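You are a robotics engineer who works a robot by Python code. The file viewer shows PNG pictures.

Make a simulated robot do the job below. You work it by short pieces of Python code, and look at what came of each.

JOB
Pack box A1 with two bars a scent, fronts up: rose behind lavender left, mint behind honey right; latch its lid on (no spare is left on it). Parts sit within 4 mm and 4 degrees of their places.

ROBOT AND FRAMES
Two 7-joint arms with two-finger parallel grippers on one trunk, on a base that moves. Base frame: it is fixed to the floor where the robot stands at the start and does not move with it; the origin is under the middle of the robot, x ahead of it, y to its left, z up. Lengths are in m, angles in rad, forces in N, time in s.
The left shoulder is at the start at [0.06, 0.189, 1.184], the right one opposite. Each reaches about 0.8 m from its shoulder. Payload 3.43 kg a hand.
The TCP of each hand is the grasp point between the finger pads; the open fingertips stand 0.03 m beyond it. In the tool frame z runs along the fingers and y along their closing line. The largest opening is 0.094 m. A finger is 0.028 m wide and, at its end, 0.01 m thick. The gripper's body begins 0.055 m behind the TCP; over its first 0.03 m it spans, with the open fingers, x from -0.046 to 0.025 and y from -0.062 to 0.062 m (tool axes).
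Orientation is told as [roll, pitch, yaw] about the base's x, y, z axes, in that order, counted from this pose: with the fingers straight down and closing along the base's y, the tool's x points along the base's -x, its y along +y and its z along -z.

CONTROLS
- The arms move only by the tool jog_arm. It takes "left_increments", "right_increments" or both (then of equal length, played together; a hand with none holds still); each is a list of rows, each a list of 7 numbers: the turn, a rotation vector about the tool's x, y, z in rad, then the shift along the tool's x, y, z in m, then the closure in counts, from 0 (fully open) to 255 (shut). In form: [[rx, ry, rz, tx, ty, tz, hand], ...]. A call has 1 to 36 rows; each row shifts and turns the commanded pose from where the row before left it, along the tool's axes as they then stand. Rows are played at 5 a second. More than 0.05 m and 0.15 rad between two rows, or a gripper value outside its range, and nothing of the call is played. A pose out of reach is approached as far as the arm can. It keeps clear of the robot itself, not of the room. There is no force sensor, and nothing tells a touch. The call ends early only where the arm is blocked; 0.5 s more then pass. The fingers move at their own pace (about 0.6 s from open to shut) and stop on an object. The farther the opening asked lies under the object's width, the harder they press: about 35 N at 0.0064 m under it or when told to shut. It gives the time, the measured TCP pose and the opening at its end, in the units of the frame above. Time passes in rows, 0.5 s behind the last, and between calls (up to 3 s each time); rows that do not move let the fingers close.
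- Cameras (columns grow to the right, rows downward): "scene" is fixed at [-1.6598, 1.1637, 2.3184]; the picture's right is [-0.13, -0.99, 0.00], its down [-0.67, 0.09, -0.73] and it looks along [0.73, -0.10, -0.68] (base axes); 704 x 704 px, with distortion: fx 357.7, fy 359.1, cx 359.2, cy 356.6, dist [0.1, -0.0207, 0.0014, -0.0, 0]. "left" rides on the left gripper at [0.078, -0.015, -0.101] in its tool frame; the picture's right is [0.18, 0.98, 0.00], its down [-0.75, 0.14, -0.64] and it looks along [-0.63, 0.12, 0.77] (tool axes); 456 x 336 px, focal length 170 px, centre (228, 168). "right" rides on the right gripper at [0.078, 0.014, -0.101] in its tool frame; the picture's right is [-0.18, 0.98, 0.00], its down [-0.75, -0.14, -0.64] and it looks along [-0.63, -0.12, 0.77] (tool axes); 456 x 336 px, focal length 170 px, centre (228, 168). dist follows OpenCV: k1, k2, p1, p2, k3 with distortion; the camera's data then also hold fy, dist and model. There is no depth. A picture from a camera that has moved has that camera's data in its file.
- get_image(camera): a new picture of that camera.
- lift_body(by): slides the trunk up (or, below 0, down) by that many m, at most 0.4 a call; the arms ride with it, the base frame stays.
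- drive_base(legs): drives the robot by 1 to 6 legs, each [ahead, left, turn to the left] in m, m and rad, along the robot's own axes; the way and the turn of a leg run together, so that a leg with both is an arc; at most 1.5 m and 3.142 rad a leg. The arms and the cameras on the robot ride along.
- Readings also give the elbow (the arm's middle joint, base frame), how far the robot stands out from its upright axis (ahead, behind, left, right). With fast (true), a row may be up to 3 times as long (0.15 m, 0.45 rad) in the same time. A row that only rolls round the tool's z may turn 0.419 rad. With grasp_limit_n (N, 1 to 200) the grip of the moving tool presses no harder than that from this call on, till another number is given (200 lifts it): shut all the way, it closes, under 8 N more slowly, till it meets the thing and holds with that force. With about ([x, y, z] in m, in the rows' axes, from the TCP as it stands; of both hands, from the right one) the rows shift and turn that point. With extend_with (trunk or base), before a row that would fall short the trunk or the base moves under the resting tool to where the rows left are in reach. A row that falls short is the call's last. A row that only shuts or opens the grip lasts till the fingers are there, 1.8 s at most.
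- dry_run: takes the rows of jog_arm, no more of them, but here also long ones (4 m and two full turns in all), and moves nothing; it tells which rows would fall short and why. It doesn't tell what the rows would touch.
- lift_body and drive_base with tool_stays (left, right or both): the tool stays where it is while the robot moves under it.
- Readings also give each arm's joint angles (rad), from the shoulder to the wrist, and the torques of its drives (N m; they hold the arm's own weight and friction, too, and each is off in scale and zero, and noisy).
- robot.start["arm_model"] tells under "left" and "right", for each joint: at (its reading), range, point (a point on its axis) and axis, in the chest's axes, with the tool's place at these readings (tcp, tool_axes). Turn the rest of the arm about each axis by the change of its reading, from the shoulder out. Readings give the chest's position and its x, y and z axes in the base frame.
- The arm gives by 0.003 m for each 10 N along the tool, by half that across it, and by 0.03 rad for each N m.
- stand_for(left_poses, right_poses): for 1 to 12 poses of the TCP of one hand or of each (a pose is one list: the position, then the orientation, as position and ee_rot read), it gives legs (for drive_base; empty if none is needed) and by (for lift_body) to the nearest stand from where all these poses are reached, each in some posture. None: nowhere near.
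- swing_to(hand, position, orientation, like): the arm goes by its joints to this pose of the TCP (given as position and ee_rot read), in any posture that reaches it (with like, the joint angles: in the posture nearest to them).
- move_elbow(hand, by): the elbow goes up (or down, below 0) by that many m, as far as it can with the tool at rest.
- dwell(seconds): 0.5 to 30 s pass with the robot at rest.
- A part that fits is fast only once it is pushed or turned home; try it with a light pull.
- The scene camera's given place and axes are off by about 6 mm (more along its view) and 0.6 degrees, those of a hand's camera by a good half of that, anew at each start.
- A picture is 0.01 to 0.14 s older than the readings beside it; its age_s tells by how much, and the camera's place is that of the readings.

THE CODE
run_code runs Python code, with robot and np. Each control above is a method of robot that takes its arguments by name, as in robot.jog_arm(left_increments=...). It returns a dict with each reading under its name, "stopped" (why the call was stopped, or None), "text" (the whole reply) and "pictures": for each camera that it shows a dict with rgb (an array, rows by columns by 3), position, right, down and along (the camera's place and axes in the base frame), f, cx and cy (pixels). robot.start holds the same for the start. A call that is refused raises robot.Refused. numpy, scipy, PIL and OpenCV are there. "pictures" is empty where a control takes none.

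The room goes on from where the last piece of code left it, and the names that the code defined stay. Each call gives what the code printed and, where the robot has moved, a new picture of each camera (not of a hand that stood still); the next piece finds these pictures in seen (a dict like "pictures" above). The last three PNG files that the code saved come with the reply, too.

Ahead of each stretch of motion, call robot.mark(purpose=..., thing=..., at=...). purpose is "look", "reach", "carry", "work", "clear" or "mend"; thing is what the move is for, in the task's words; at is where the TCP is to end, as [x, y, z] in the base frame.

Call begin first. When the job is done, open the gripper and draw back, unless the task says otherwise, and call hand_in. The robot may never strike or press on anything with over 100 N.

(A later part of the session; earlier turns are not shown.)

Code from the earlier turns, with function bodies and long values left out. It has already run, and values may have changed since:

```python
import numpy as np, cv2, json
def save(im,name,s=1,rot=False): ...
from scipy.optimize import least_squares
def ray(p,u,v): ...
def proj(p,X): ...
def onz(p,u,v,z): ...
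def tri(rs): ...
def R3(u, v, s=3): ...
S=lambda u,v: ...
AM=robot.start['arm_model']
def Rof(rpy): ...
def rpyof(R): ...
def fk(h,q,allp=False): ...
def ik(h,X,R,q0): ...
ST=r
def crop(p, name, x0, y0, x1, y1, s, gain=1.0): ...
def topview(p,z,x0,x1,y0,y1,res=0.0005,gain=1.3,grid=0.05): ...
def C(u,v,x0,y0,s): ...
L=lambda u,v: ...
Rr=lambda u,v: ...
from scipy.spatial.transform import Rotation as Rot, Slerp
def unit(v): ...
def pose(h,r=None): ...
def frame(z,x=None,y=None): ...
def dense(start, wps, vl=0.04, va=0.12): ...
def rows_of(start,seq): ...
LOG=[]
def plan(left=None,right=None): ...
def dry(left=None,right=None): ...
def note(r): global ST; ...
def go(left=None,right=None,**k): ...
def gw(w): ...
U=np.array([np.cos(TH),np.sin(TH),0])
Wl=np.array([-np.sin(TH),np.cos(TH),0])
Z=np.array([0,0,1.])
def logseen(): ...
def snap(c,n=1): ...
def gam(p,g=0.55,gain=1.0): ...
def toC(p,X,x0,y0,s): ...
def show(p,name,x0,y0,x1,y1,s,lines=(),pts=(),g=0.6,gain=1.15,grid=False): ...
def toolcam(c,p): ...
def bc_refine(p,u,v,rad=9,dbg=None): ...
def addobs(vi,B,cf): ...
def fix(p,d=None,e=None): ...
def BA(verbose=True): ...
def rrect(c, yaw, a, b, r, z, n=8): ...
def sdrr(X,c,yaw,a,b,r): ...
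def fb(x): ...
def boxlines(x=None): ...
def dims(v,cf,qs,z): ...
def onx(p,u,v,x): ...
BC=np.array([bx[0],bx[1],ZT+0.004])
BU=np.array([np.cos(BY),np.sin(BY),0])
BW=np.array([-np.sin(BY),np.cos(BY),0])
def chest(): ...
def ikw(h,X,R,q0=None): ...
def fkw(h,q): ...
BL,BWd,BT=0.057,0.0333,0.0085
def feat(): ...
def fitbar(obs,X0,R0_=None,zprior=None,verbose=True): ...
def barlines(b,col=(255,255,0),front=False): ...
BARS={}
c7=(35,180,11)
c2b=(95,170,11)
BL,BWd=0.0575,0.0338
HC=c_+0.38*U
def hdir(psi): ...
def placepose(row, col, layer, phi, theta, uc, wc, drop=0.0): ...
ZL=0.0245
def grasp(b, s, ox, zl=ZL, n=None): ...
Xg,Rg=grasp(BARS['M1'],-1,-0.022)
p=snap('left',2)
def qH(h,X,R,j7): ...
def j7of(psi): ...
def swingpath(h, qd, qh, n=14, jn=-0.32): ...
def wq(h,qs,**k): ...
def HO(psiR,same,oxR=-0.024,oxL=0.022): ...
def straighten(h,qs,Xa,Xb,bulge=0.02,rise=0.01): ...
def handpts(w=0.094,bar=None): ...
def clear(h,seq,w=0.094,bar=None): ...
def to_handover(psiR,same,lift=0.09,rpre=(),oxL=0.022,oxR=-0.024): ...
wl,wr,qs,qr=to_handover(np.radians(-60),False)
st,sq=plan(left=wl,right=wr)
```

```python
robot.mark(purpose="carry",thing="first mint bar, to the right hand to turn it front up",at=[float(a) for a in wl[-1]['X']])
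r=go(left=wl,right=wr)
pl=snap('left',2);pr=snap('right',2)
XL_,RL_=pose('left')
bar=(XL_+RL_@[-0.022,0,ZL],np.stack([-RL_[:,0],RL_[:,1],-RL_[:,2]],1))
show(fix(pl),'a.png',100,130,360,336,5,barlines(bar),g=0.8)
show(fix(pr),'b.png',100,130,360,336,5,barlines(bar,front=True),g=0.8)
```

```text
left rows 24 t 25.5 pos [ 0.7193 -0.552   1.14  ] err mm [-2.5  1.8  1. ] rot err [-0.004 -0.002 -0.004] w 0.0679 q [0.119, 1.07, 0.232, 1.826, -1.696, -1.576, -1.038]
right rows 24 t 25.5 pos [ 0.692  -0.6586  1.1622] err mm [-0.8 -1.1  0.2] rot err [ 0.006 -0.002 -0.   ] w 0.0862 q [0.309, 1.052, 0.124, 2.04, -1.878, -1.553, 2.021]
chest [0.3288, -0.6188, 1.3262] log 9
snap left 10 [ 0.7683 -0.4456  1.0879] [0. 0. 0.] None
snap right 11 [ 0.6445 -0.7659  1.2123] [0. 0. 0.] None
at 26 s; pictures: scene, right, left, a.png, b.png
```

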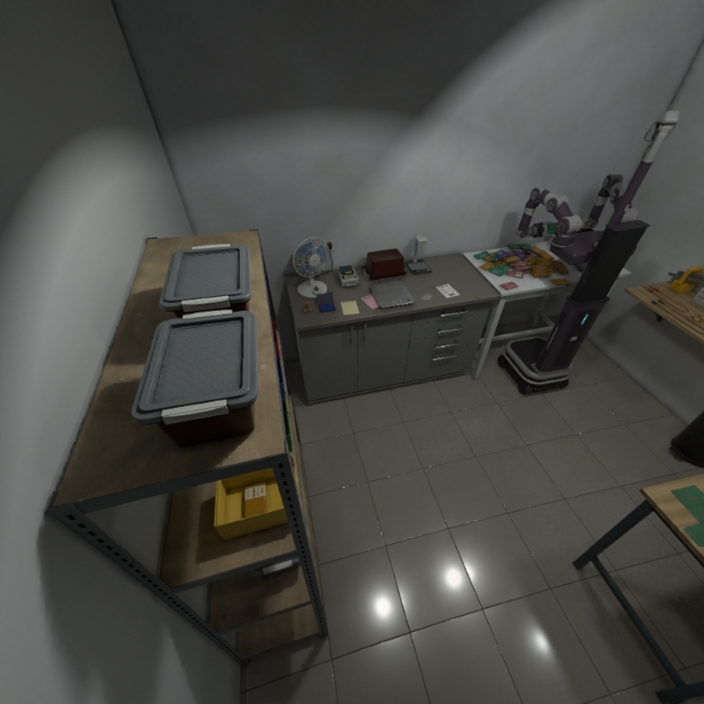

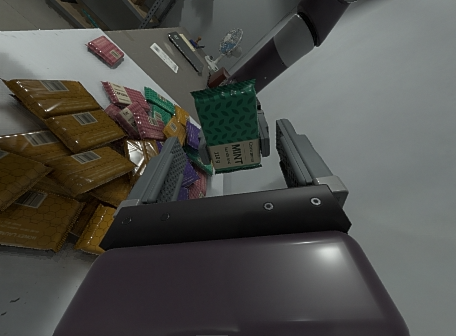

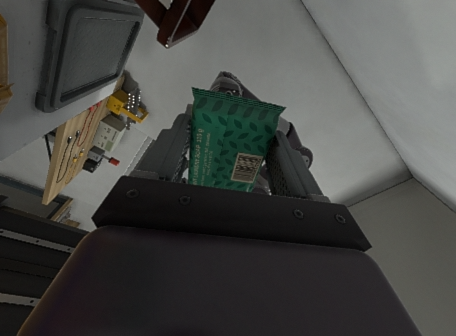

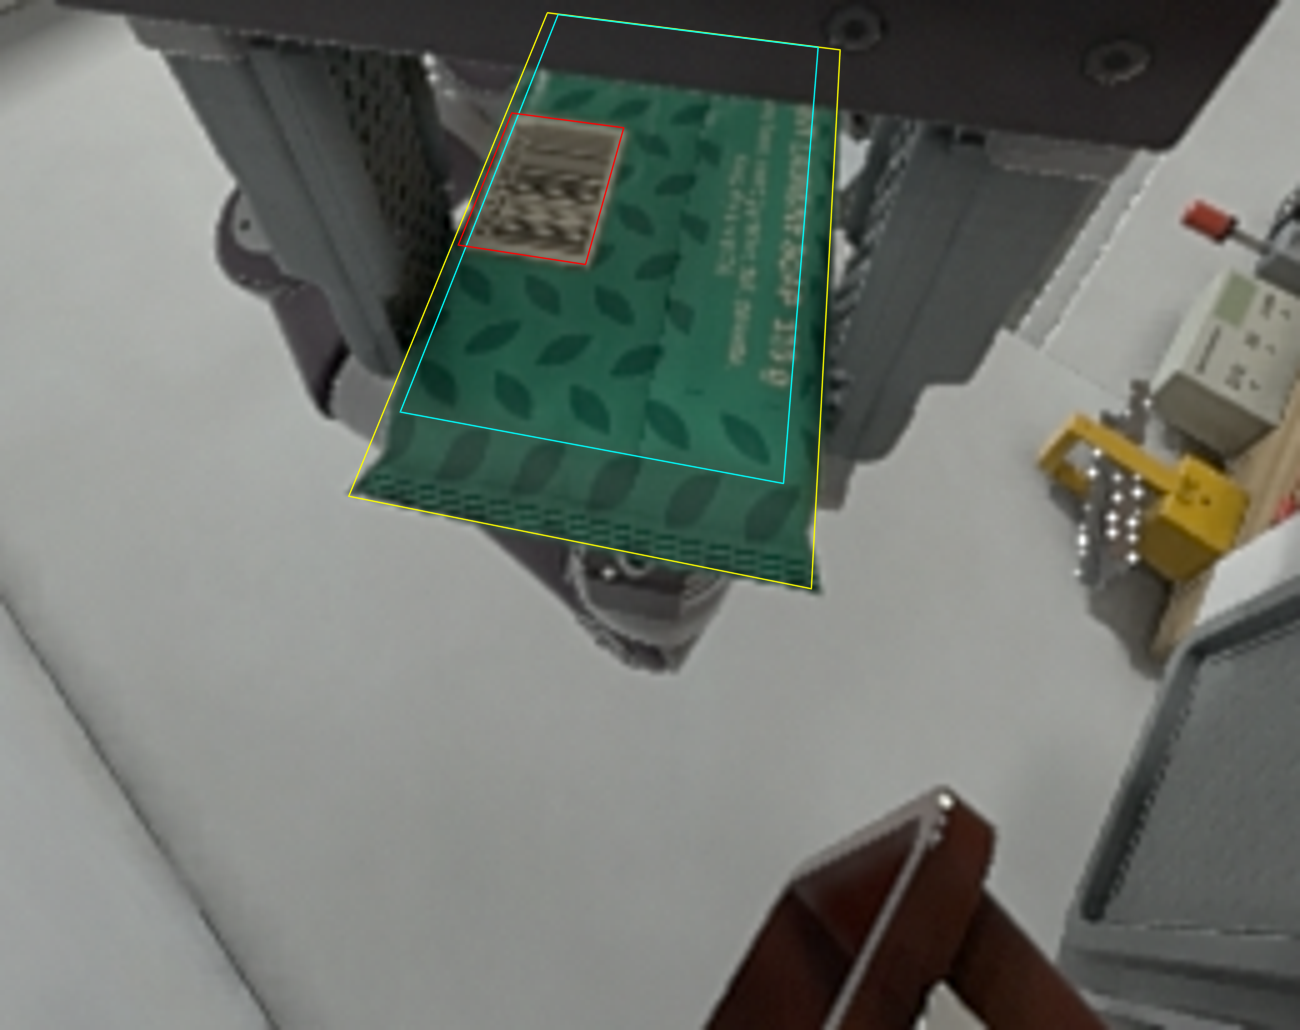

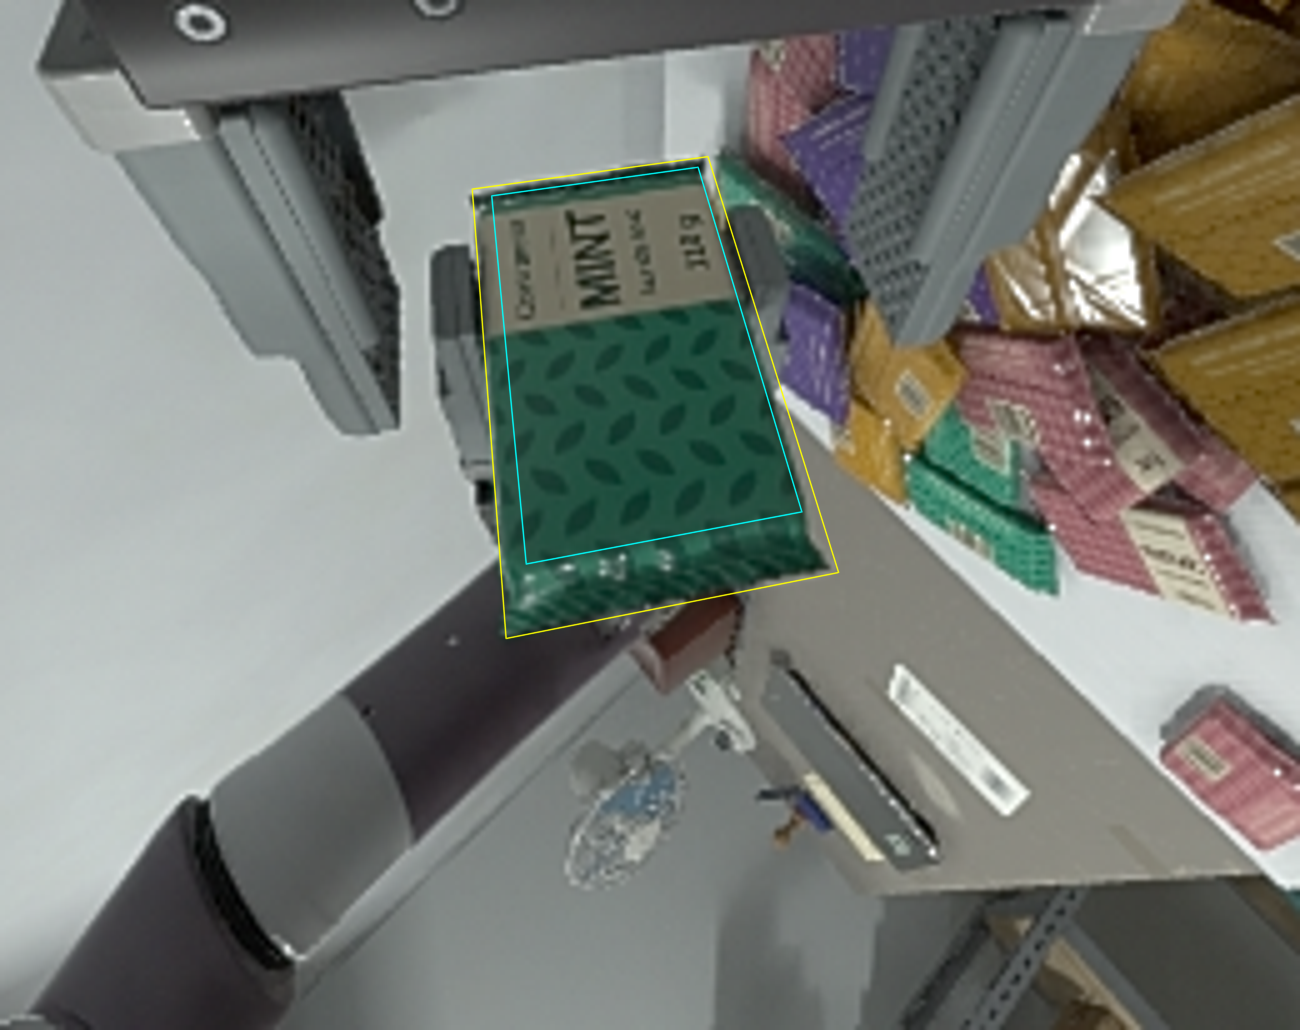

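```python
cf=(100,130,5)
bar=fitbar([(10,cf,dict(A=(352,493),D=(823,595),a=(463,243),b=(520,114),c=(628,127),d=(592,265))),(11,cf,dict(A=(470,197),B=(500,637),C=(826,568)))],*bar)
print('in left',RL_.T@(bar[0]-XL_),Rot.from_matrix(RL_.T@bar[1]).as_rotvec())
def rtake(bar,oxR=-0.024,zr=0.025):
    XR_,RR_=pose('right');RLh=pose('left')[1]
    x=RLh[:,0]*np.sign(RLh[:,0]@RR_[:,0])
    R=frame(-RLh[:,2],x=x)
    return bar[0]-R@[oxR,0,zr],R
Xt,Rt=rtake(bar);print(pose('right')[1].T@(Xt-pose('right')[0]))
w=[dict(X=Xt,R=Rt,v=0.022,stop=1),dict(hold=1),dict(g=255,hold=1)]
r=dry(right=w)
if 'every row' in r['text']:
    robot.mark(purpose="reach",thing="first mint bar, in the left hand",at=[float(a) for a in Xt])
    r=go(right=w,grasp_limit_n=28)
    pr=snap('right',1)
    show(fix(pr),'b.png',100,130,360,336,5,barlines(bar,front=True),g=0.8)
show(fix(LOG[10]),'a.png',230,210,400,336,9,g=0.6)
```

```text
c [ 0.7027 -0.5786  1.1503] x [-0.855 -0.107  0.508] y [0.5   0.096 0.861] n [-0.141  0.99  -0.029] sd [0.4 1.1 0.6] [1.9 0.6 1.5] res 3.1 1.1
in left [-0.0218 -0.0007  0.0248] [-0.0162 -3.1186  0.0637]
[ 0.0015 -0.001   0.0536]
rows [7]
every row is in reach
right rows 7 t 27.6 pos [ 0.6858 -0.6063  1.1624] err mm [ 1.3 -0.8 -0. ] rot err [0.    0.002 0.004] w 0.0686 q [0.14, 1.028, 0.152, 2.08, -1.705, -1.552, 1.977]
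chest [0.329, -0.6185, 1.3262] log 11
snap right 12 [ 0.6362 -0.7109  1.214 ] [0. 0. 0.] None
at 28 s; pictures: scene, right, b.png, a.png
```

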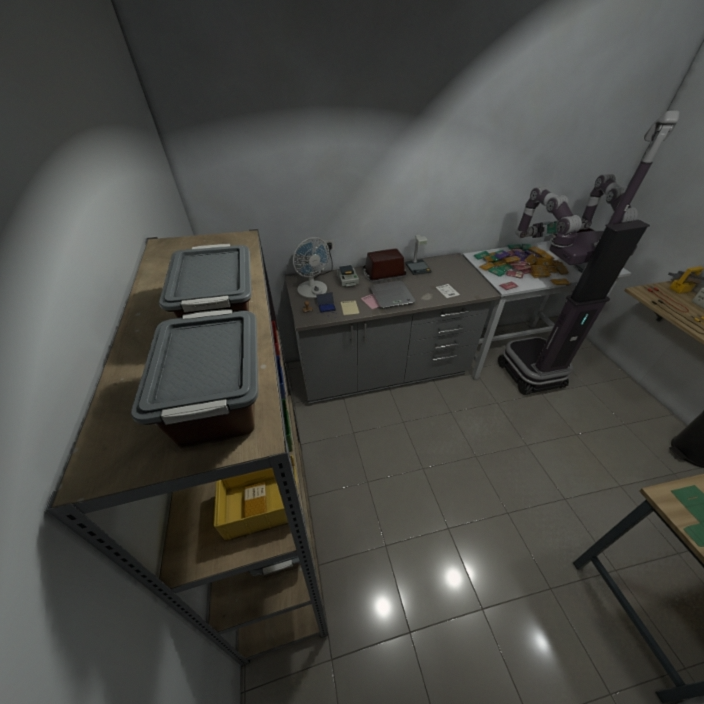

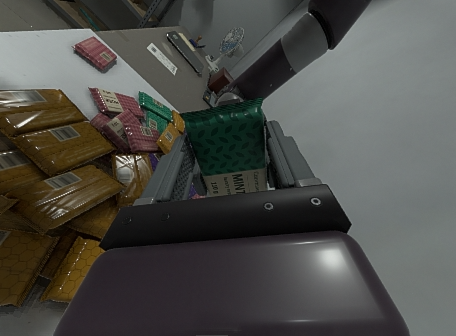

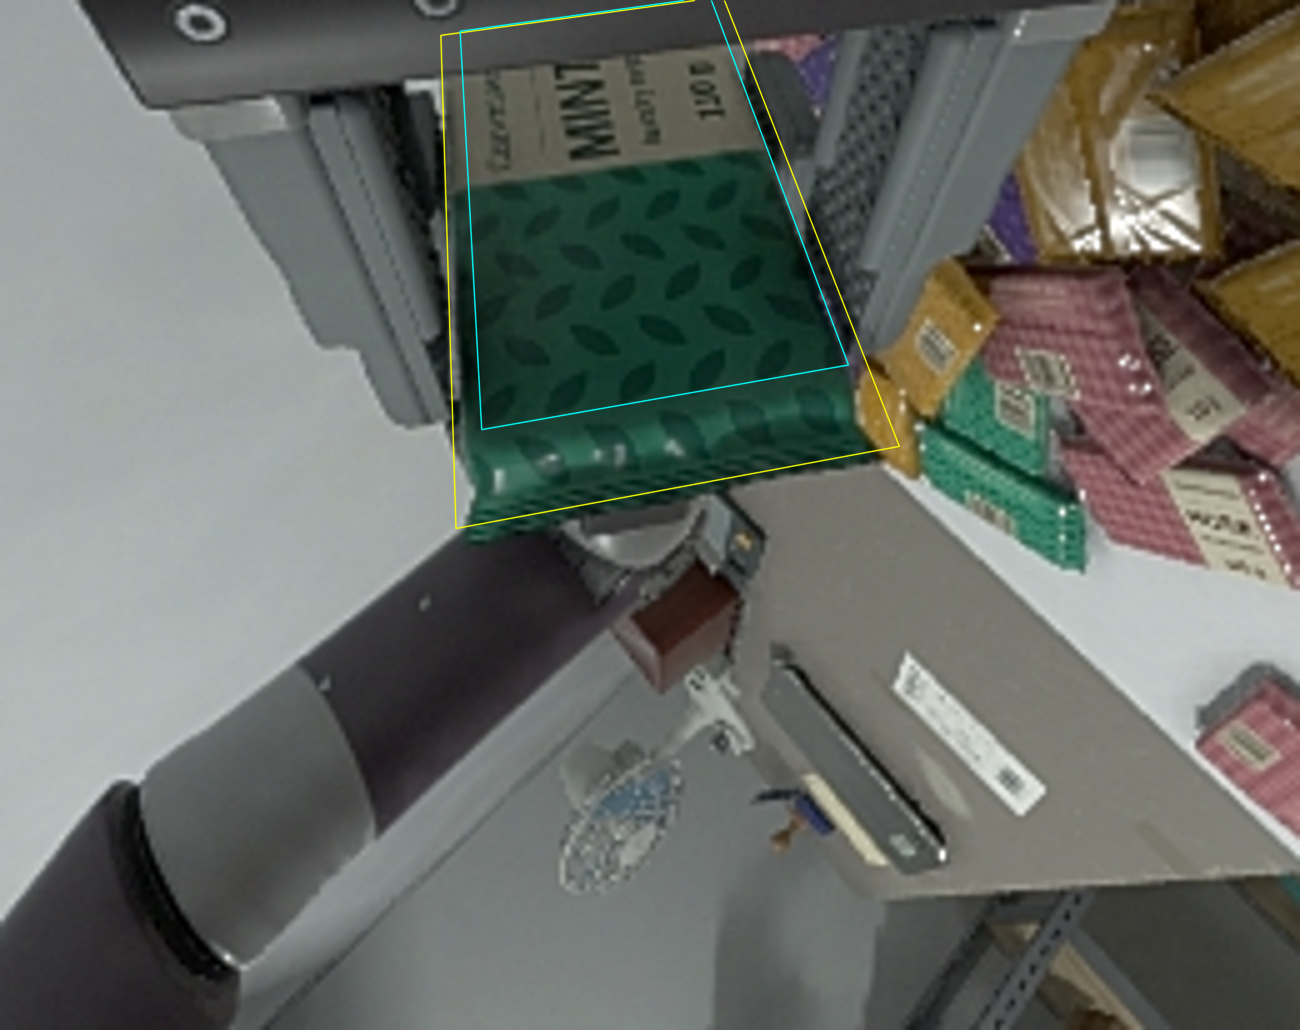

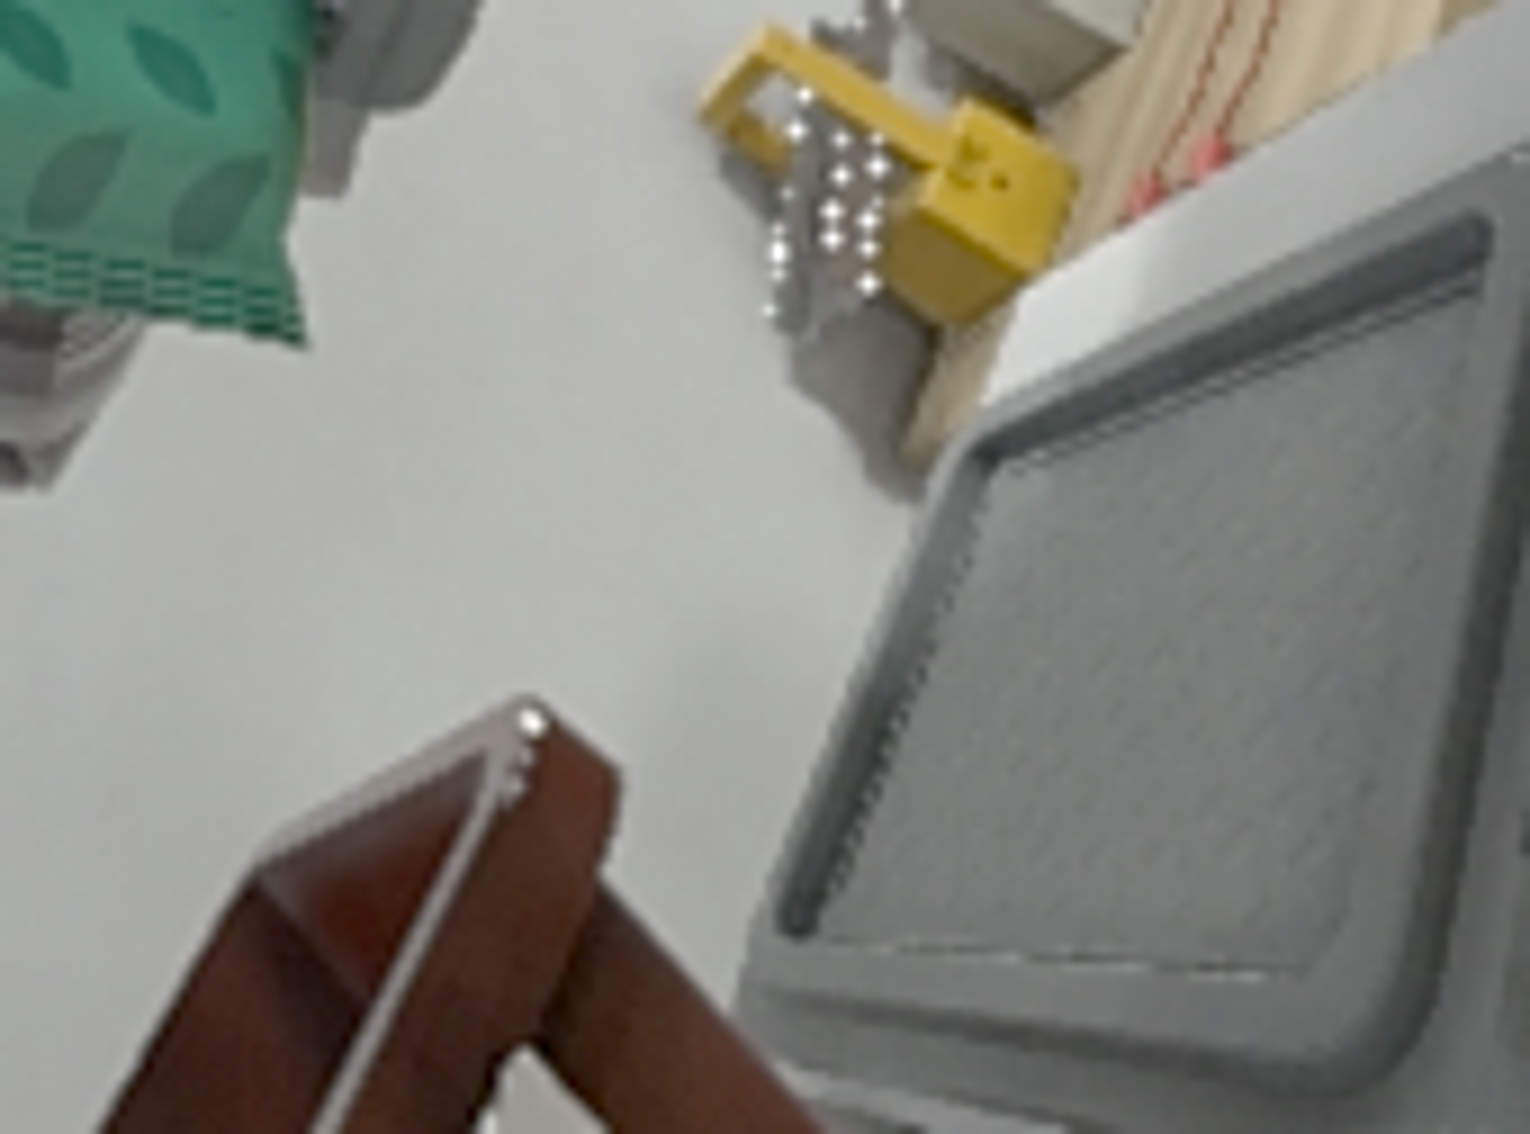

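```python
XR_,RR_=pose('right')
for a,b in(((500,637),(465,543)),((826,568),(883,462))):
    X,e=tri([ray(fix(LOG[11]),*C(*a,*cf)),ray(fix(LOG[12]),*C(*b,*cf))]);print(RR_.T@(X-XR_),e)
print(RR_.T@(fix(LOG[12])['position']-XR_),RR_.T@(LOG[12]['position']-XR_))
pl=snap('left',2);pr=snap('right',3)
def tiplines(h,w=None):
    X,R=pose(h);w=ST[h+'_gripper_width'] if w is None else w
    return [(np.array([(0.014,s*w/2,0.0),(0.014,s*w/2,0.03),(-0.014,s*w/2,0.03),(-0.014,s*w/2,0.0),(-0.014,s*w/2,0.03),(-0.014,s*(w/2+.009),0.03),(0.014,s*(w/2+.009),0.03),(0.014,s*w/2,0.03)])@R.T+X,(255,0,255)) for s in(1,-1)]
show(fix(pr),'a.png',160,130,300,250,10,tiplines('left')+tiplines('right'),g=0.55)
show(fix(pl),'b.png',160,130,300,260,10,tiplines('left')+tiplines('right'),g=0.55)
```

```text
[0.0288 0.0366 0.0496] [0.0009, 0.0009]
[ 0.0317 -0.0345  0.0362] [0.0008, 0.0008]
[ 0.0797  0.0155 -0.1011] [ 0.0779  0.0141 -0.099 ]
snap left 13 [ 0.7683 -0.4452  1.0876] [0. 0. 0.] None
snap right 14 [ 0.6362 -0.7109  1.214 ] [0. 0. 0.] None
at 28 s; pictures: a.png, b.png
```

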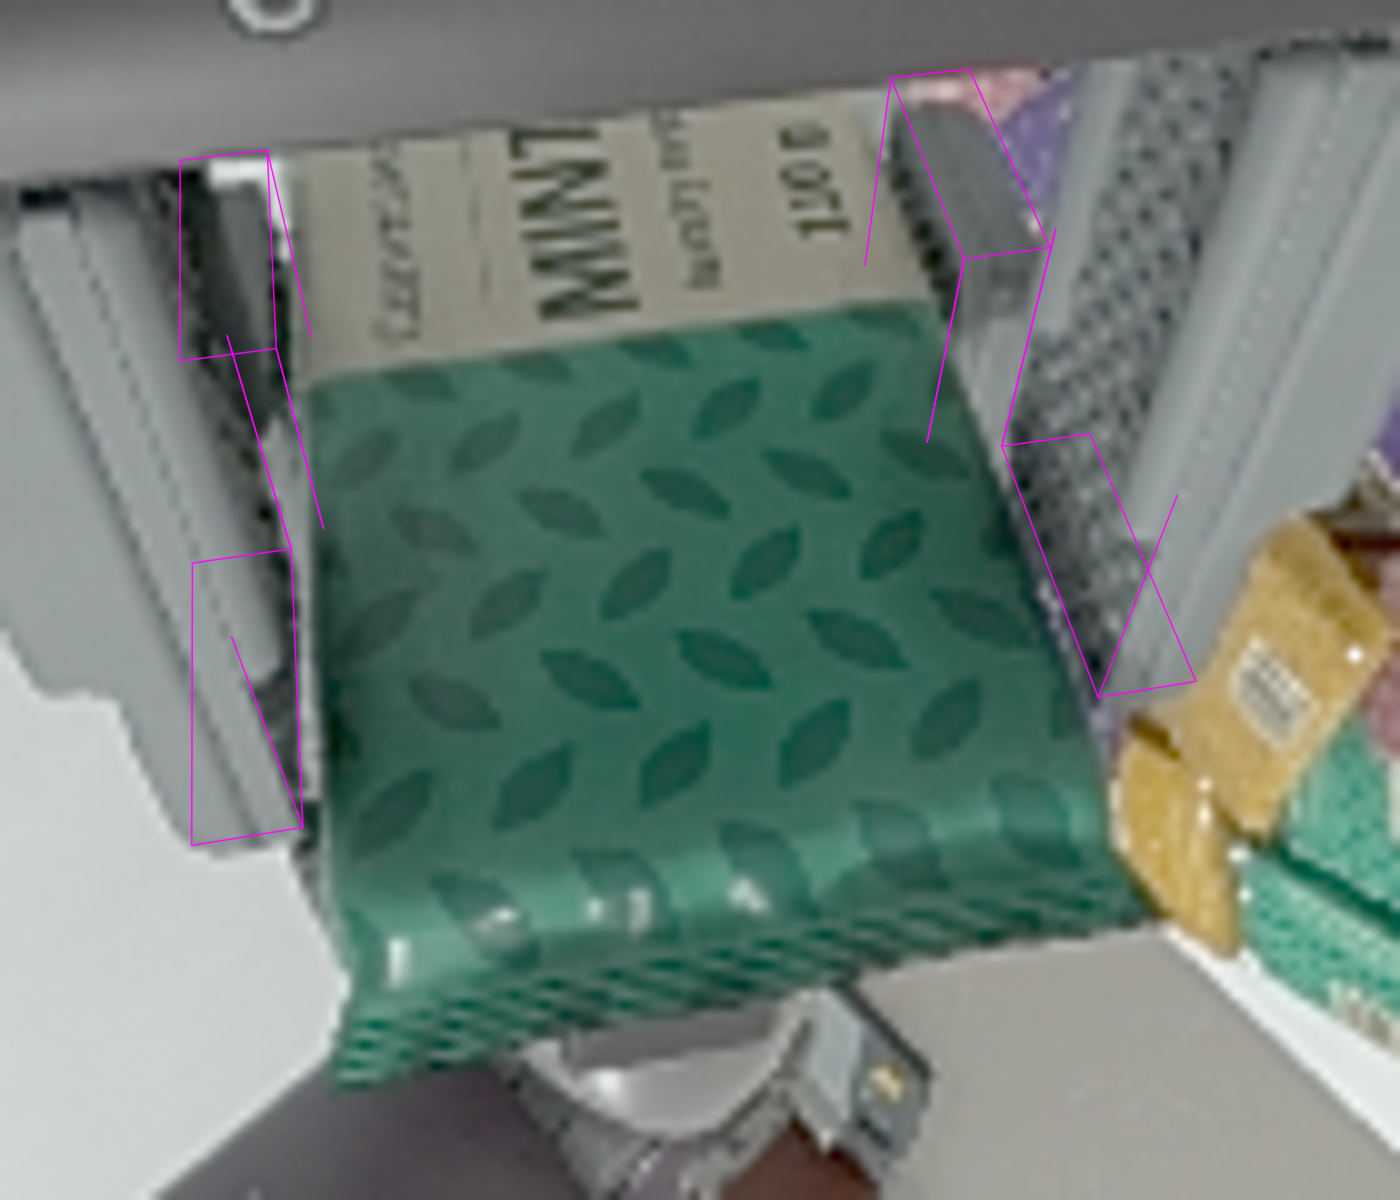

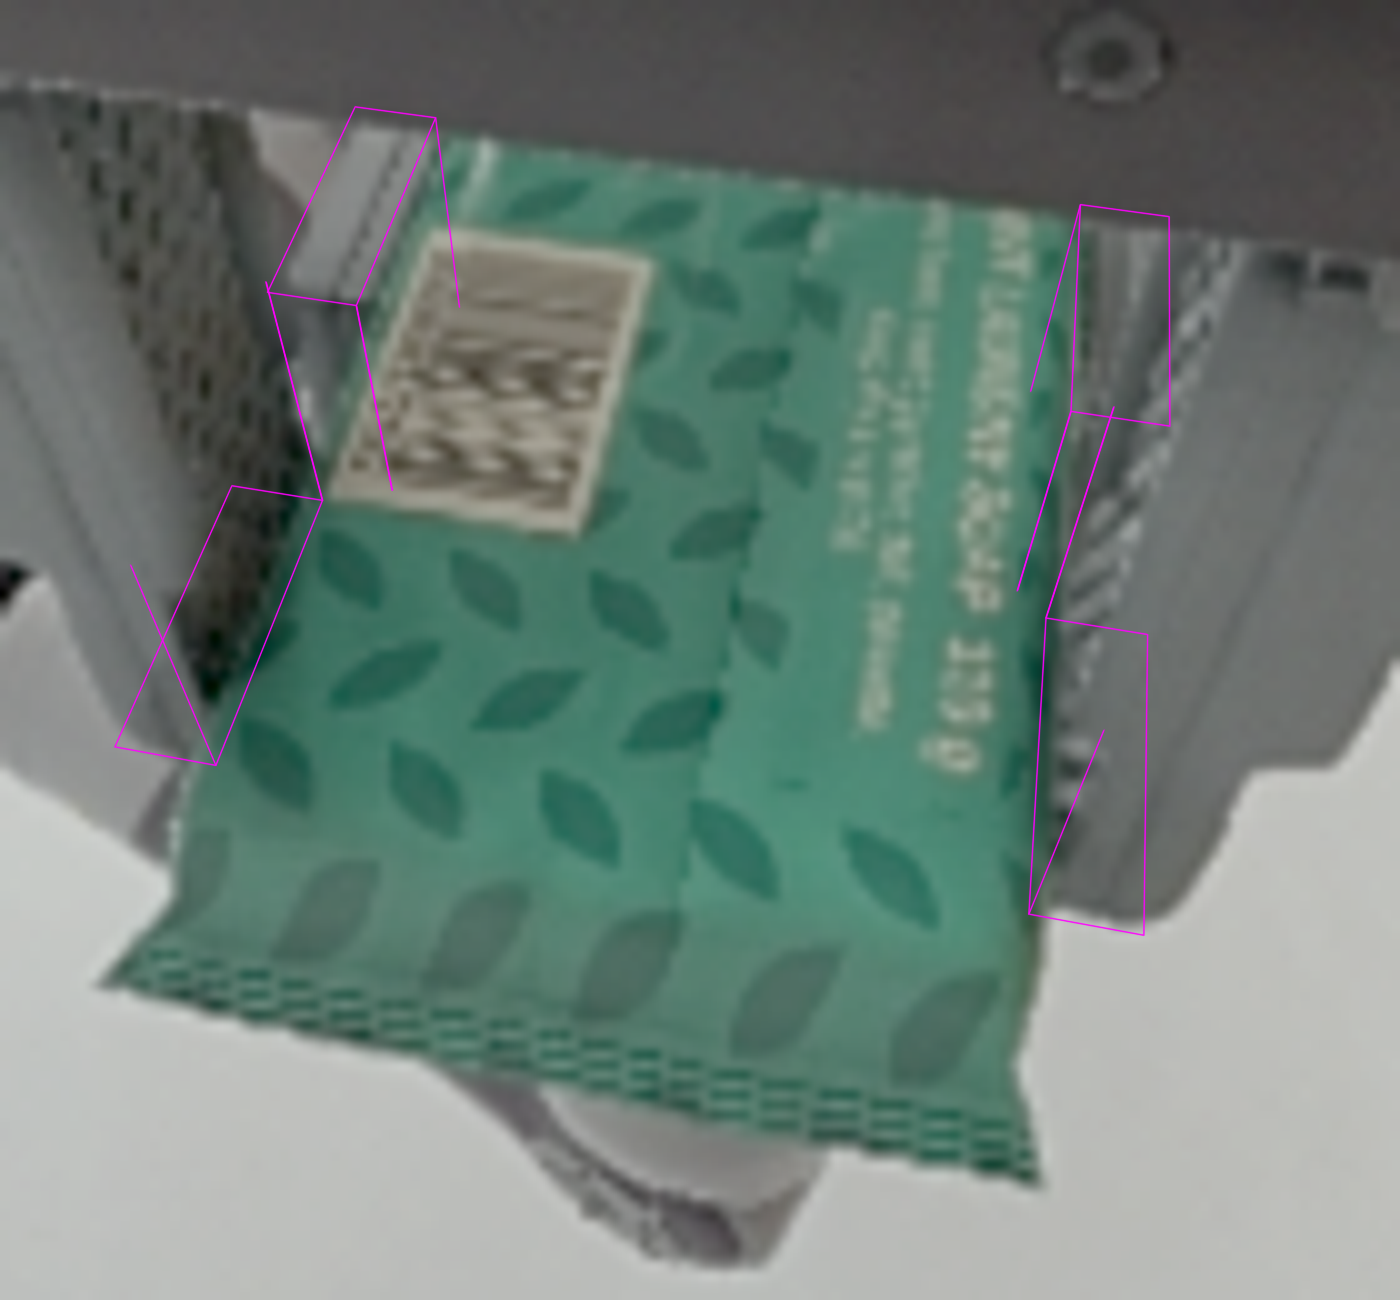

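```python
def inhand(p,B,Cq,cf,z=0.0275):
    tc_=fix(toolcam('right',p));P_=np.array([onz(tc_,*C(*q,*cf),z) for q in(B,Cq)]);print('near end in tool',P_.round(4));return P_
inhand(LOG[14],(335,1088),(1170,922),(160,130,10))
ZR=0.0275
def placepose(row,col,layer,phi,theta,uc,wc,drop=0.0,ox=-0.024):
    x=-col*BW;z=-Z*np.cos(phi)+row*BU*np.sin(phi);R=frame(z,x=x)
    R=Rot.from_rotvec(unit(np.cross(R[:,0],-R[:,2]))*theta).as_matrix()@R
    pts=np.array([(sx*BL,sy*0.0345,BT) for sx in(1,-1) for sy in(1,-1)])@R.T
    c=BC+row*uc*BU+col*wc*BW;c[2]=BC[2]+layer*2*BT-pts[:,2].min()+drop
    return c-R@[ox,0,ZR],R,c
def boxgap(X,R,w,ox=None):
    # least gap of hand points (and of the bar's corners) to the box's inner walls
    out=[]
    sets=[handpts(w)]+([np.array([(ox+sx*BL,sy*0.0345,ZR+sz*BT) for sx in(1,-1) for sy in(1,-1) for sz in(1,-1)])] if ox is not None else [])
    for Hp in sets:
        Q=Hp@R.T+X-BC;u,v,h=Q@BU,Q@BW,Q[:,2];m=h<0.136
        gu=0.077+0.112*h-abs(u);gv=0.117+0.112*h-abs(v)
        out.append((round(gu[m].min()*1000,1),round(gv[m].min()*1000,1),round(h.min()*1000,1)) if m.any() else None)
    return out
def from_handover(Xr,Rr_,Xl,Rl_,gl,back=0.04):
    # right: to Xr (above the box) ; left: open, back off, swing to Xl
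    X,R=pose('right');q=np.array(ST['right_joint angles']);qh,_=ikw('right',X,R)
    best=min((ikw('right',Xr,Rr_,[0.3,0.7,0.2,1.6,0,0.5,j]) for j in(-1.8,0,1.2)),key=lambda a:round(a[1],3)+0.001*abs(a[0][6])+0.01*abs(a[0][4]));assert best[1]<1e-3
    Xs=X-0.01*R[:,2]
    qr=straighten('right',swingpath('right',best[0],qh),Xr,Xs)[::-1]
    wr=[dict(hold=1)]+wq('right',qr);wr[-1].update(X=Xr,R=Rr_)
    wl=[dict(g=gl,hold=1)]
    X,R=pose('left');Xs=X-back*R[:,2]
    if Xl is None: return wl+[dict(X=Xs)],wr
    qh,_=ikw('left',Xs,R)
    best=min((ikw('left',Xl,Rl_,[0.4,0.7,0.2,1.6,0,0.5,j]) for j in(-2,0,2)),key=lambda a:round(a[1],3)+0.001*abs(a[0][6])+0.01*abs(a[0][4]));assert best[1]<1e-3
    ql=straighten('left',swingpath('left',best[0],qh),Xl,Xs,0.02)[::-1]
    wl+=wq('left',ql);wl[-1].update(X=Xl,R=Rl_)
    print('end postures',ql[-1].round(2),qr[-1].round(2))
    return wl,wr
Xp,Rp,cp=placepose(1,-1,0,np.radians(17),0,0.034,0.059,0.003)
print(Xp,boxgap(Xp,Rp,0.073,-0.024))
Xtop=Xp+[0,0,1.115-Xp[2]]-0.012*BU;Xhov=Xp+0.06*Z-0.006*BU
print(boxgap(Xhov,Rp,0.069,-0.024),boxgap((Xhov+Xtop)/2,Rp,0.069,-0.024))
Xg,Rg=grasp(BARS['L3'],-1,0.022);Xh=Xg-0.065*Rg[:,2]
wl,wr=from_handover(Xtop,Rp,Xh+0.03*Z,Rg,gw(0.086))
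wl.append(dict(X=Xh));wr.append(dict(X=Xhov,v=0.035))
st,sq=plan(left=wl,right=wr)
print(np.hstack([clear('left',sq['left']),clear('right',sq['right'],0.069,-0.024),[a[0] for a in sq['right']]]).round(3))
r=dry(left=wl,right=wr)
```

```text
near end in tool [[ 0.0351  0.0329  0.0275]
 [ 0.0339 -0.0329  0.0275]]
[ 0.87   -0.913   0.9455] [(np.float64(1.4), np.float64(44.8), np.float64(5.2)), (np.float64(10.1), np.float64(0.8), np.float64(3.0))]
[(np.float64(16.0), np.float64(75.4), np.float64(65.8)), (np.float64(22.8), np.float64(7.6), np.float64(63.0))] [(np.float64(73.7), np.float64(81.5), np.float64(120.6)), (np.float64(81.5), np.float64(13.7), np.float64(117.7))]
end postures [ 0.22  0.63  0.33  1.8   0.02  0.35 -1.53] [0.42 0.58 0.39 1.61 0.44 0.33 0.69]
[[ 1.052  9.     0.471  1.081  1.082  0.408  0.686 -0.606  1.162]
 [ 1.052  9.     0.471  1.083  1.084  0.41   0.688 -0.613  1.163]
 [ 1.056  9.     0.471  1.09   1.092  0.418  0.696 -0.628  1.163]
 [ 1.068  9.     0.47   1.092  1.102  0.429  0.707 -0.641  1.164]
 [ 1.079  9.     0.47   1.094  1.112  0.44   0.718 -0.655  1.165]
 [ 1.078  9.     0.469  1.098  1.123  0.45   0.728 -0.669  1.166]
 [ 1.077  9.     0.467  1.102  1.102  0.46   0.74  -0.684  1.166]
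 [ 1.077  9.     0.465  1.108  1.108  0.469  0.751 -0.7    1.166]
 [ 1.077  9.     0.463  1.112  1.112  0.478  0.762 -0.715  1.165]
 [ 1.077  9.     0.46   1.111  1.111  0.487  0.773 -0.733  1.164]
 [ 1.078  9.     0.456  1.109  1.109  0.495  0.785 -0.751  1.162]
 [ 1.077  9.     0.458  1.106  1.106  0.502  0.796 -0.771  1.159]
 [ 1.073  9.     0.463  1.101  1.101  0.508  0.807 -0.791  1.155]
 [ 1.069  9.     0.467  1.095  1.095  0.512  0.818 -0.813  1.15 ]
 [ 1.064  9.     0.469  1.09   1.09   0.514  0.827 -0.833  1.144]
 [ 1.06   9.     0.47   1.085  1.085  0.514  0.835 -0.852  1.139]
 [ 1.056  9.     0.47   1.082  1.082  0.514  0.841 -0.869  1.133]
 [ 1.053  9.     0.468  1.078  1.078  0.512  0.848 -0.887  1.126]
 [ 1.051  9.     0.466  1.075  1.075  0.509  0.854 -0.903  1.12 ]
 [ 1.048  9.     0.465  1.065  1.065  0.511  0.858 -0.913  1.108]
 [ 1.043  9.     0.469  1.037  1.037  0.513  0.86  -0.915  1.079]
 [ 1.025  9.     0.473  1.003  1.003  0.515  0.862 -0.914  1.045]
 [ 1.014  9.     0.473  0.974  0.974  0.516  0.864 -0.914  1.016]
 [ 1.014  9.     0.473  0.963  0.963  0.517  0.864 -0.914  1.006]]
rows [24, 24]
every row is in reach
at 28 s; pictures: scene
```

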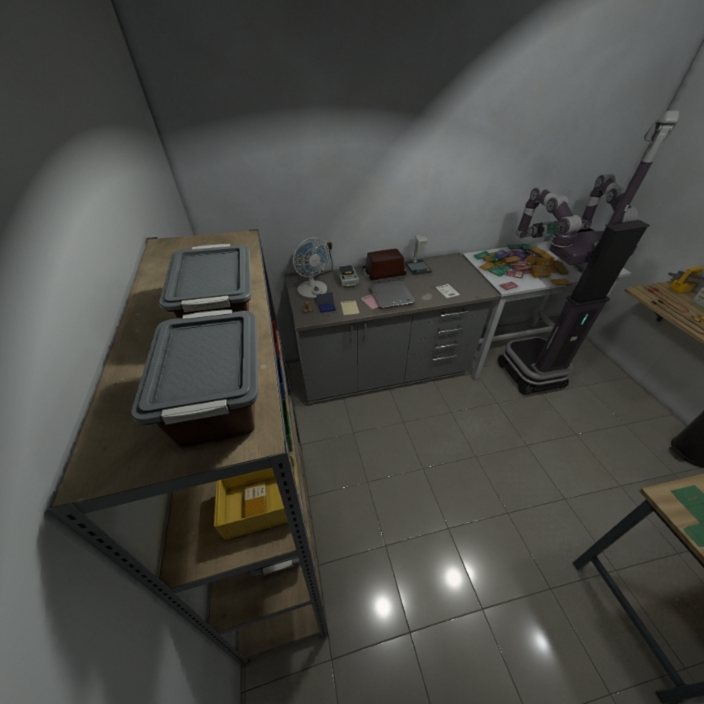

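```python
def from_handover(Xr,Rr_,Xl,Rl_,gl,back=0.04):
    X,R=pose('right');qh,_=ikw('right',X,R)
    key=lambda a:round(a[1],3)+0.001*abs(a[0][6])+0.01*abs(a[0][4])
    best=min((ikw('right',Xr,Rr_,[0.3,0.7,0.2,1.6,0,0.5,j]) for j in(-1.8,0,1.2)),key=key);assert best[1]<1e-3
    Xs=X-0.02*R[:,2]
    qr=straighten('right',swingpath('right',best[0],qh),Xr,Xs)[::-1]
    wr=[dict(hold=1)]+wq('right',qr);wr[-1].update(X=Xr,R=Rr_);wr[1].update(X=Xs,R=R,T=1.0)
    wl=[dict(g=gl,hold=1)]
    X,R=pose('left');Xs=X-back*R[:,2]
    if Xl is None: return wl+[dict(X=Xs)],wr
    qh,_=ikw('left',Xs,R)
    best=min((ikw('left',Xl,Rl_,[0.4,0.7,0.2,1.6,0,0.5,j]) for j in(-2,0,2)),key=key);assert best[1]<1e-3
    ql=straighten('left',swingpath('left',best[0],qh),Xl,Xs,0.02)[::-1]
    wl+=wq('left',ql);wl[-1].update(X=Xl,R=Rl_);wl[1].update(X=Xs,R=R,T=1.0)
    print('end postures',ql[-1].round(2),qr[-1].round(2))
    return wl,wr
Xp,Rp,cp=placepose(1,-1,0,np.radians(17),0,0.034,0.0585,0.003,ox=-0.0227)
Xtop=Xp+[0,0,1.115-Xp[2]]-0.012*BU;Xhov=Xp+0.06*Z-0.006*BU
wl,wr=from_handover(Xtop,Rp,Xh+0.03*Z,Rg,gw(0.086))
wl.append(dict(X=Xh));wr.append(dict(X=Xhov,v=0.035))
r=dry(left=wl,right=wr);assert 'every row' in r['text']
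robot.mark(purpose="carry",thing="first mint bar, to the back right of box A1",at=[float(a) for a in Xp])
r=go(left=wl,right=wr)
pl=snap('left',2);pr=snap('right',5)
show(fix(pl),'a.png',120,130,340,316,6,barlines(BARS['L3']),g=0.8)
show(fix(pr),'b.png',0,100,456,336,3,boxlines()+tiplines('right'),g=0.5,gain=1.3)
```

```text
end postures [ 0.22  0.63  0.33  1.8   0.02  0.35 -1.53] [0.42 0.58 0.39 1.61 0.44 0.33 0.69]
rows [25, 25]
every row is in reach
left rows 25 t 34.0 pos [ 0.7335 -0.301   1.0465] err mm [-0.9 -2.  -0.2] rot err [ 0.     0.004 -0.   ] w 0.0865 q [0.225, 0.656, 0.471, 1.676, 0.03, 0.293, -1.536]
right rows 25 t 34.0 pos [ 0.8614 -0.9166  1.0061] err mm [-2.8 -1.8  0.6] rot err [-0.003 -0.001 -0.004] w 0.0682 q [0.414, 0.941, 0.295, 1.564, 1.058, 0.148, 0.063]
chest [0.3285, -0.6192, 1.3326] log 14
snap left 15 [ 0.6857 -0.2343  1.1443] [0. 0. 0.] None
snap right 16 [ 0.8345 -0.8407  1.1047] [0. 0. 0.] None
at 34 s; pictures: scene, right, left, a.png, b.png
```

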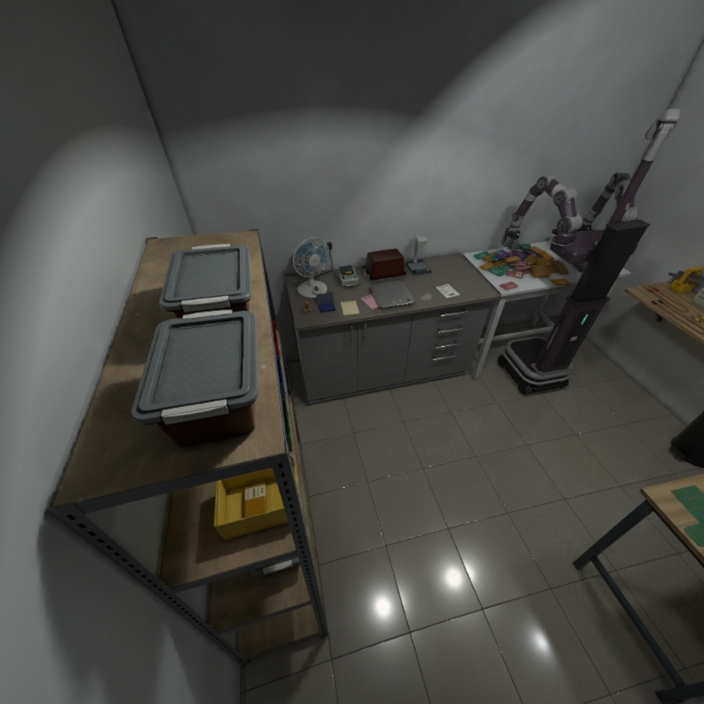

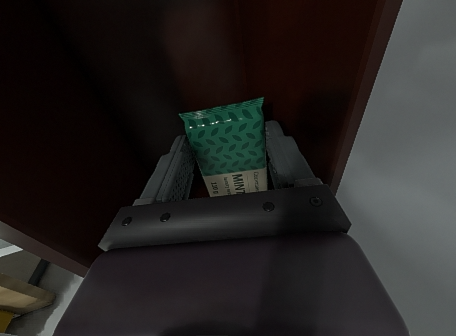

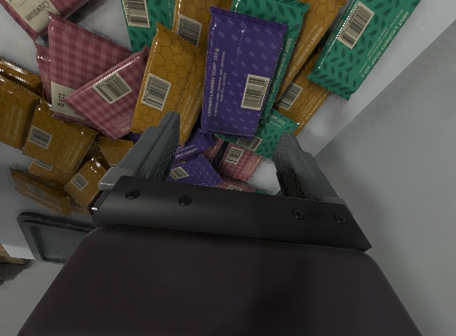

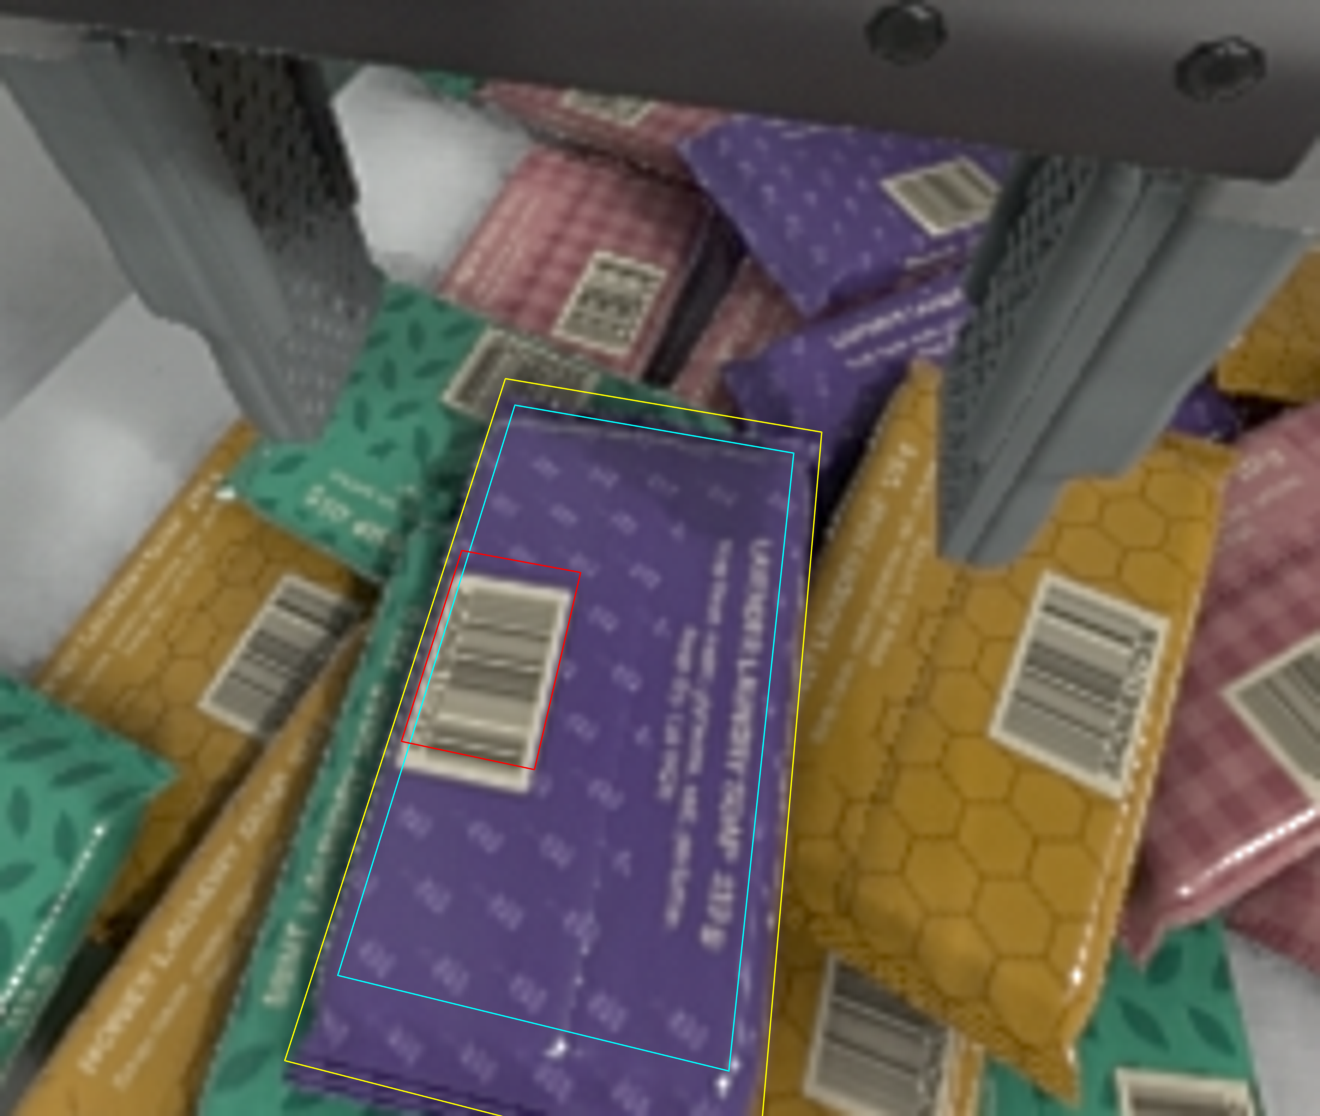

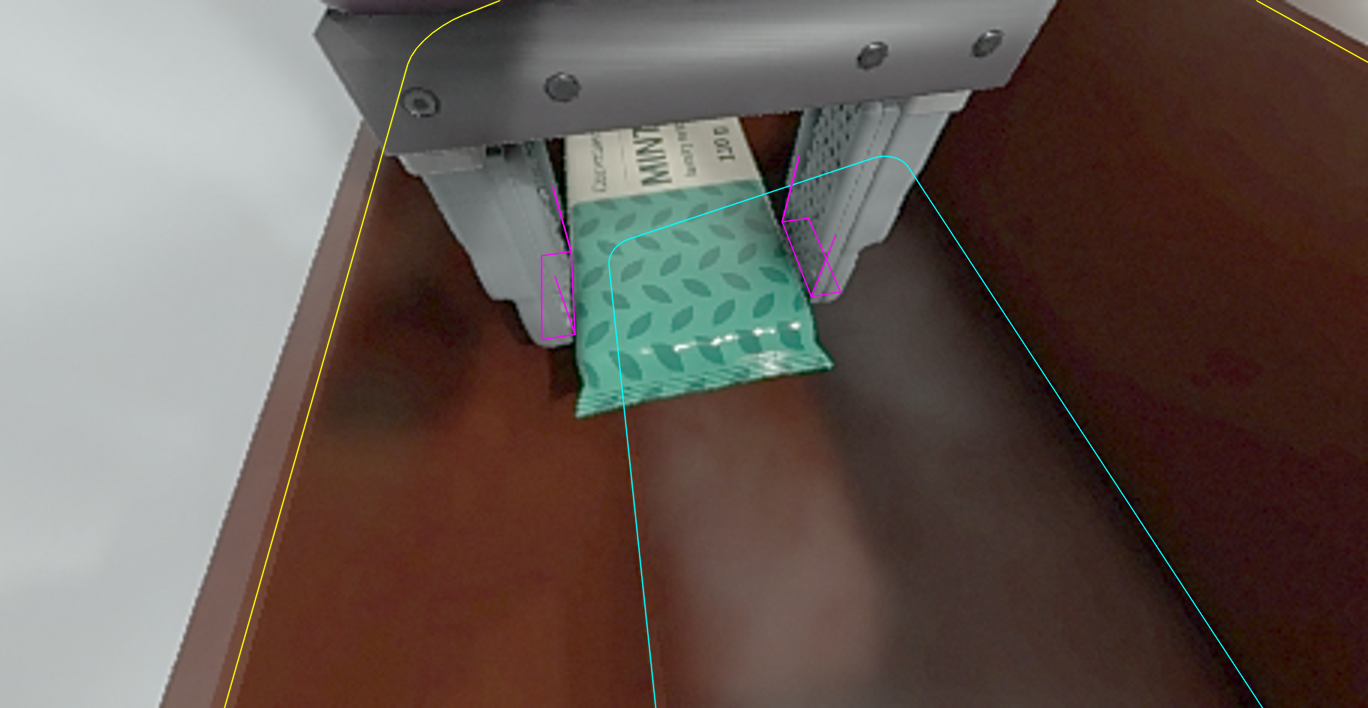

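```python
MNT={}
for c in('left','right'):
    ps=[];seenT=set()
    for q in LOG:
        if q['cam']==c and tuple(q['X']) not in seenT: seenT.add(tuple(q['X']));ps.append(q)
    D=np.array([q['R'].T@(q['position']-q['X']) for q in ps]);print(c,D.mean(0),D.std(0),len(D))
_pose_raw=pose
def pose(h,r=None):
    X,R=_pose_raw(h,r)
    if r is None:
        for q in LOG[::-1]:
            if q['cam']==h:
                if np.allclose(q.get('Xraw',q['X']),X,atol=1e-9):
                    t=toolcam(h,{});M=np.stack([t['right'],t['down'],t['along']],1)
                    Rc=np.stack([q['right'],q['down'],q['along']],1)@M.T
                    Rm=Rot.from_matrix(np.array([R,Rc])).mean().as_matrix()
                    return (X+q['position']-Rm@t['position'])/2,Rm
                break
    return X,R
def snap(c,n=1):
    ims=[]
    for i in range(n):
        r=robot.get_image(camera=c);p=r['pictures'][c];ims.append(p['rgb'].astype(float))
    p=dict(p);p['rgb']=np.round(np.mean(ims,0)).astype(np.uint8);p['f32']=np.mean(ims,0);p['cam']=c
    if c!='scene':
        p['X'],p['R']=_pose_raw(c);p['w']=ST[c+'_gripper_width']
    LOG.append(p);print('snap',c,len(LOG)-1)
    return p
print(pose('right')[0],_pose_raw('right')[0])
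inhand(LOG[16],(576,417),(833,367),(0,100,3))
robot.mark(purpose="carry",thing="first mint bar, to the back right of box A1",at=[float(a) for a in Xp])
r=go(right=[dict(X=Xp,R=Rp,v=0.018,stop=1)])
pr0=snap('right',3)
r=go(right=[dict(g=gw(0.073),hold=2)])
pr=snap('right',4)
show(fix(pr0),'a.png',60,100,400,336,4,boxlines()+tiplines('right'),g=0.5,gain=1.3)
show(fix(pr),'b.png',60,100,400,336,4,boxlines()+tiplines('right'),g=0.5,gain=1.3)
```

```text
left [ 0.0784 -0.014  -0.1008] [0.0009 0.0008 0.0009] 9
right [ 0.0769  0.0148 -0.1002] [0.0012 0.0006 0.0013] 7
[ 0.8621 -0.9159  1.005 ] [ 0.8614 -0.9166  1.0061]
near end in tool [[ 0.0352  0.034   0.0275]
 [ 0.0342 -0.0334  0.0275]]
right rows 5 t 35.6 pos [ 0.8693 -0.9139  0.9471] err mm [-0.8 -0.1  1.6] rot err [ 0.008  0.001 -0.003] w 0.0682 q [0.408, 1.072, 0.37, 1.367, 1.124, 0.154, 0.005]
chest [0.3274, -0.6199, 1.3276] log 16
snap right 17
right rows 2 t 36.3 pos [ 0.8713 -0.9135  0.9475] err mm [1.1 0.3 0.4] rot err [-0.01   0.002  0.001] w 0.0725 q [0.403, 1.084, 0.351, 1.379, 1.108, 0.145, 0.023]
chest [0.3279, -0.6202, 1.3275] log 17
snap right 18
at 36 s; pictures: scene, right, a.png, b.png
```

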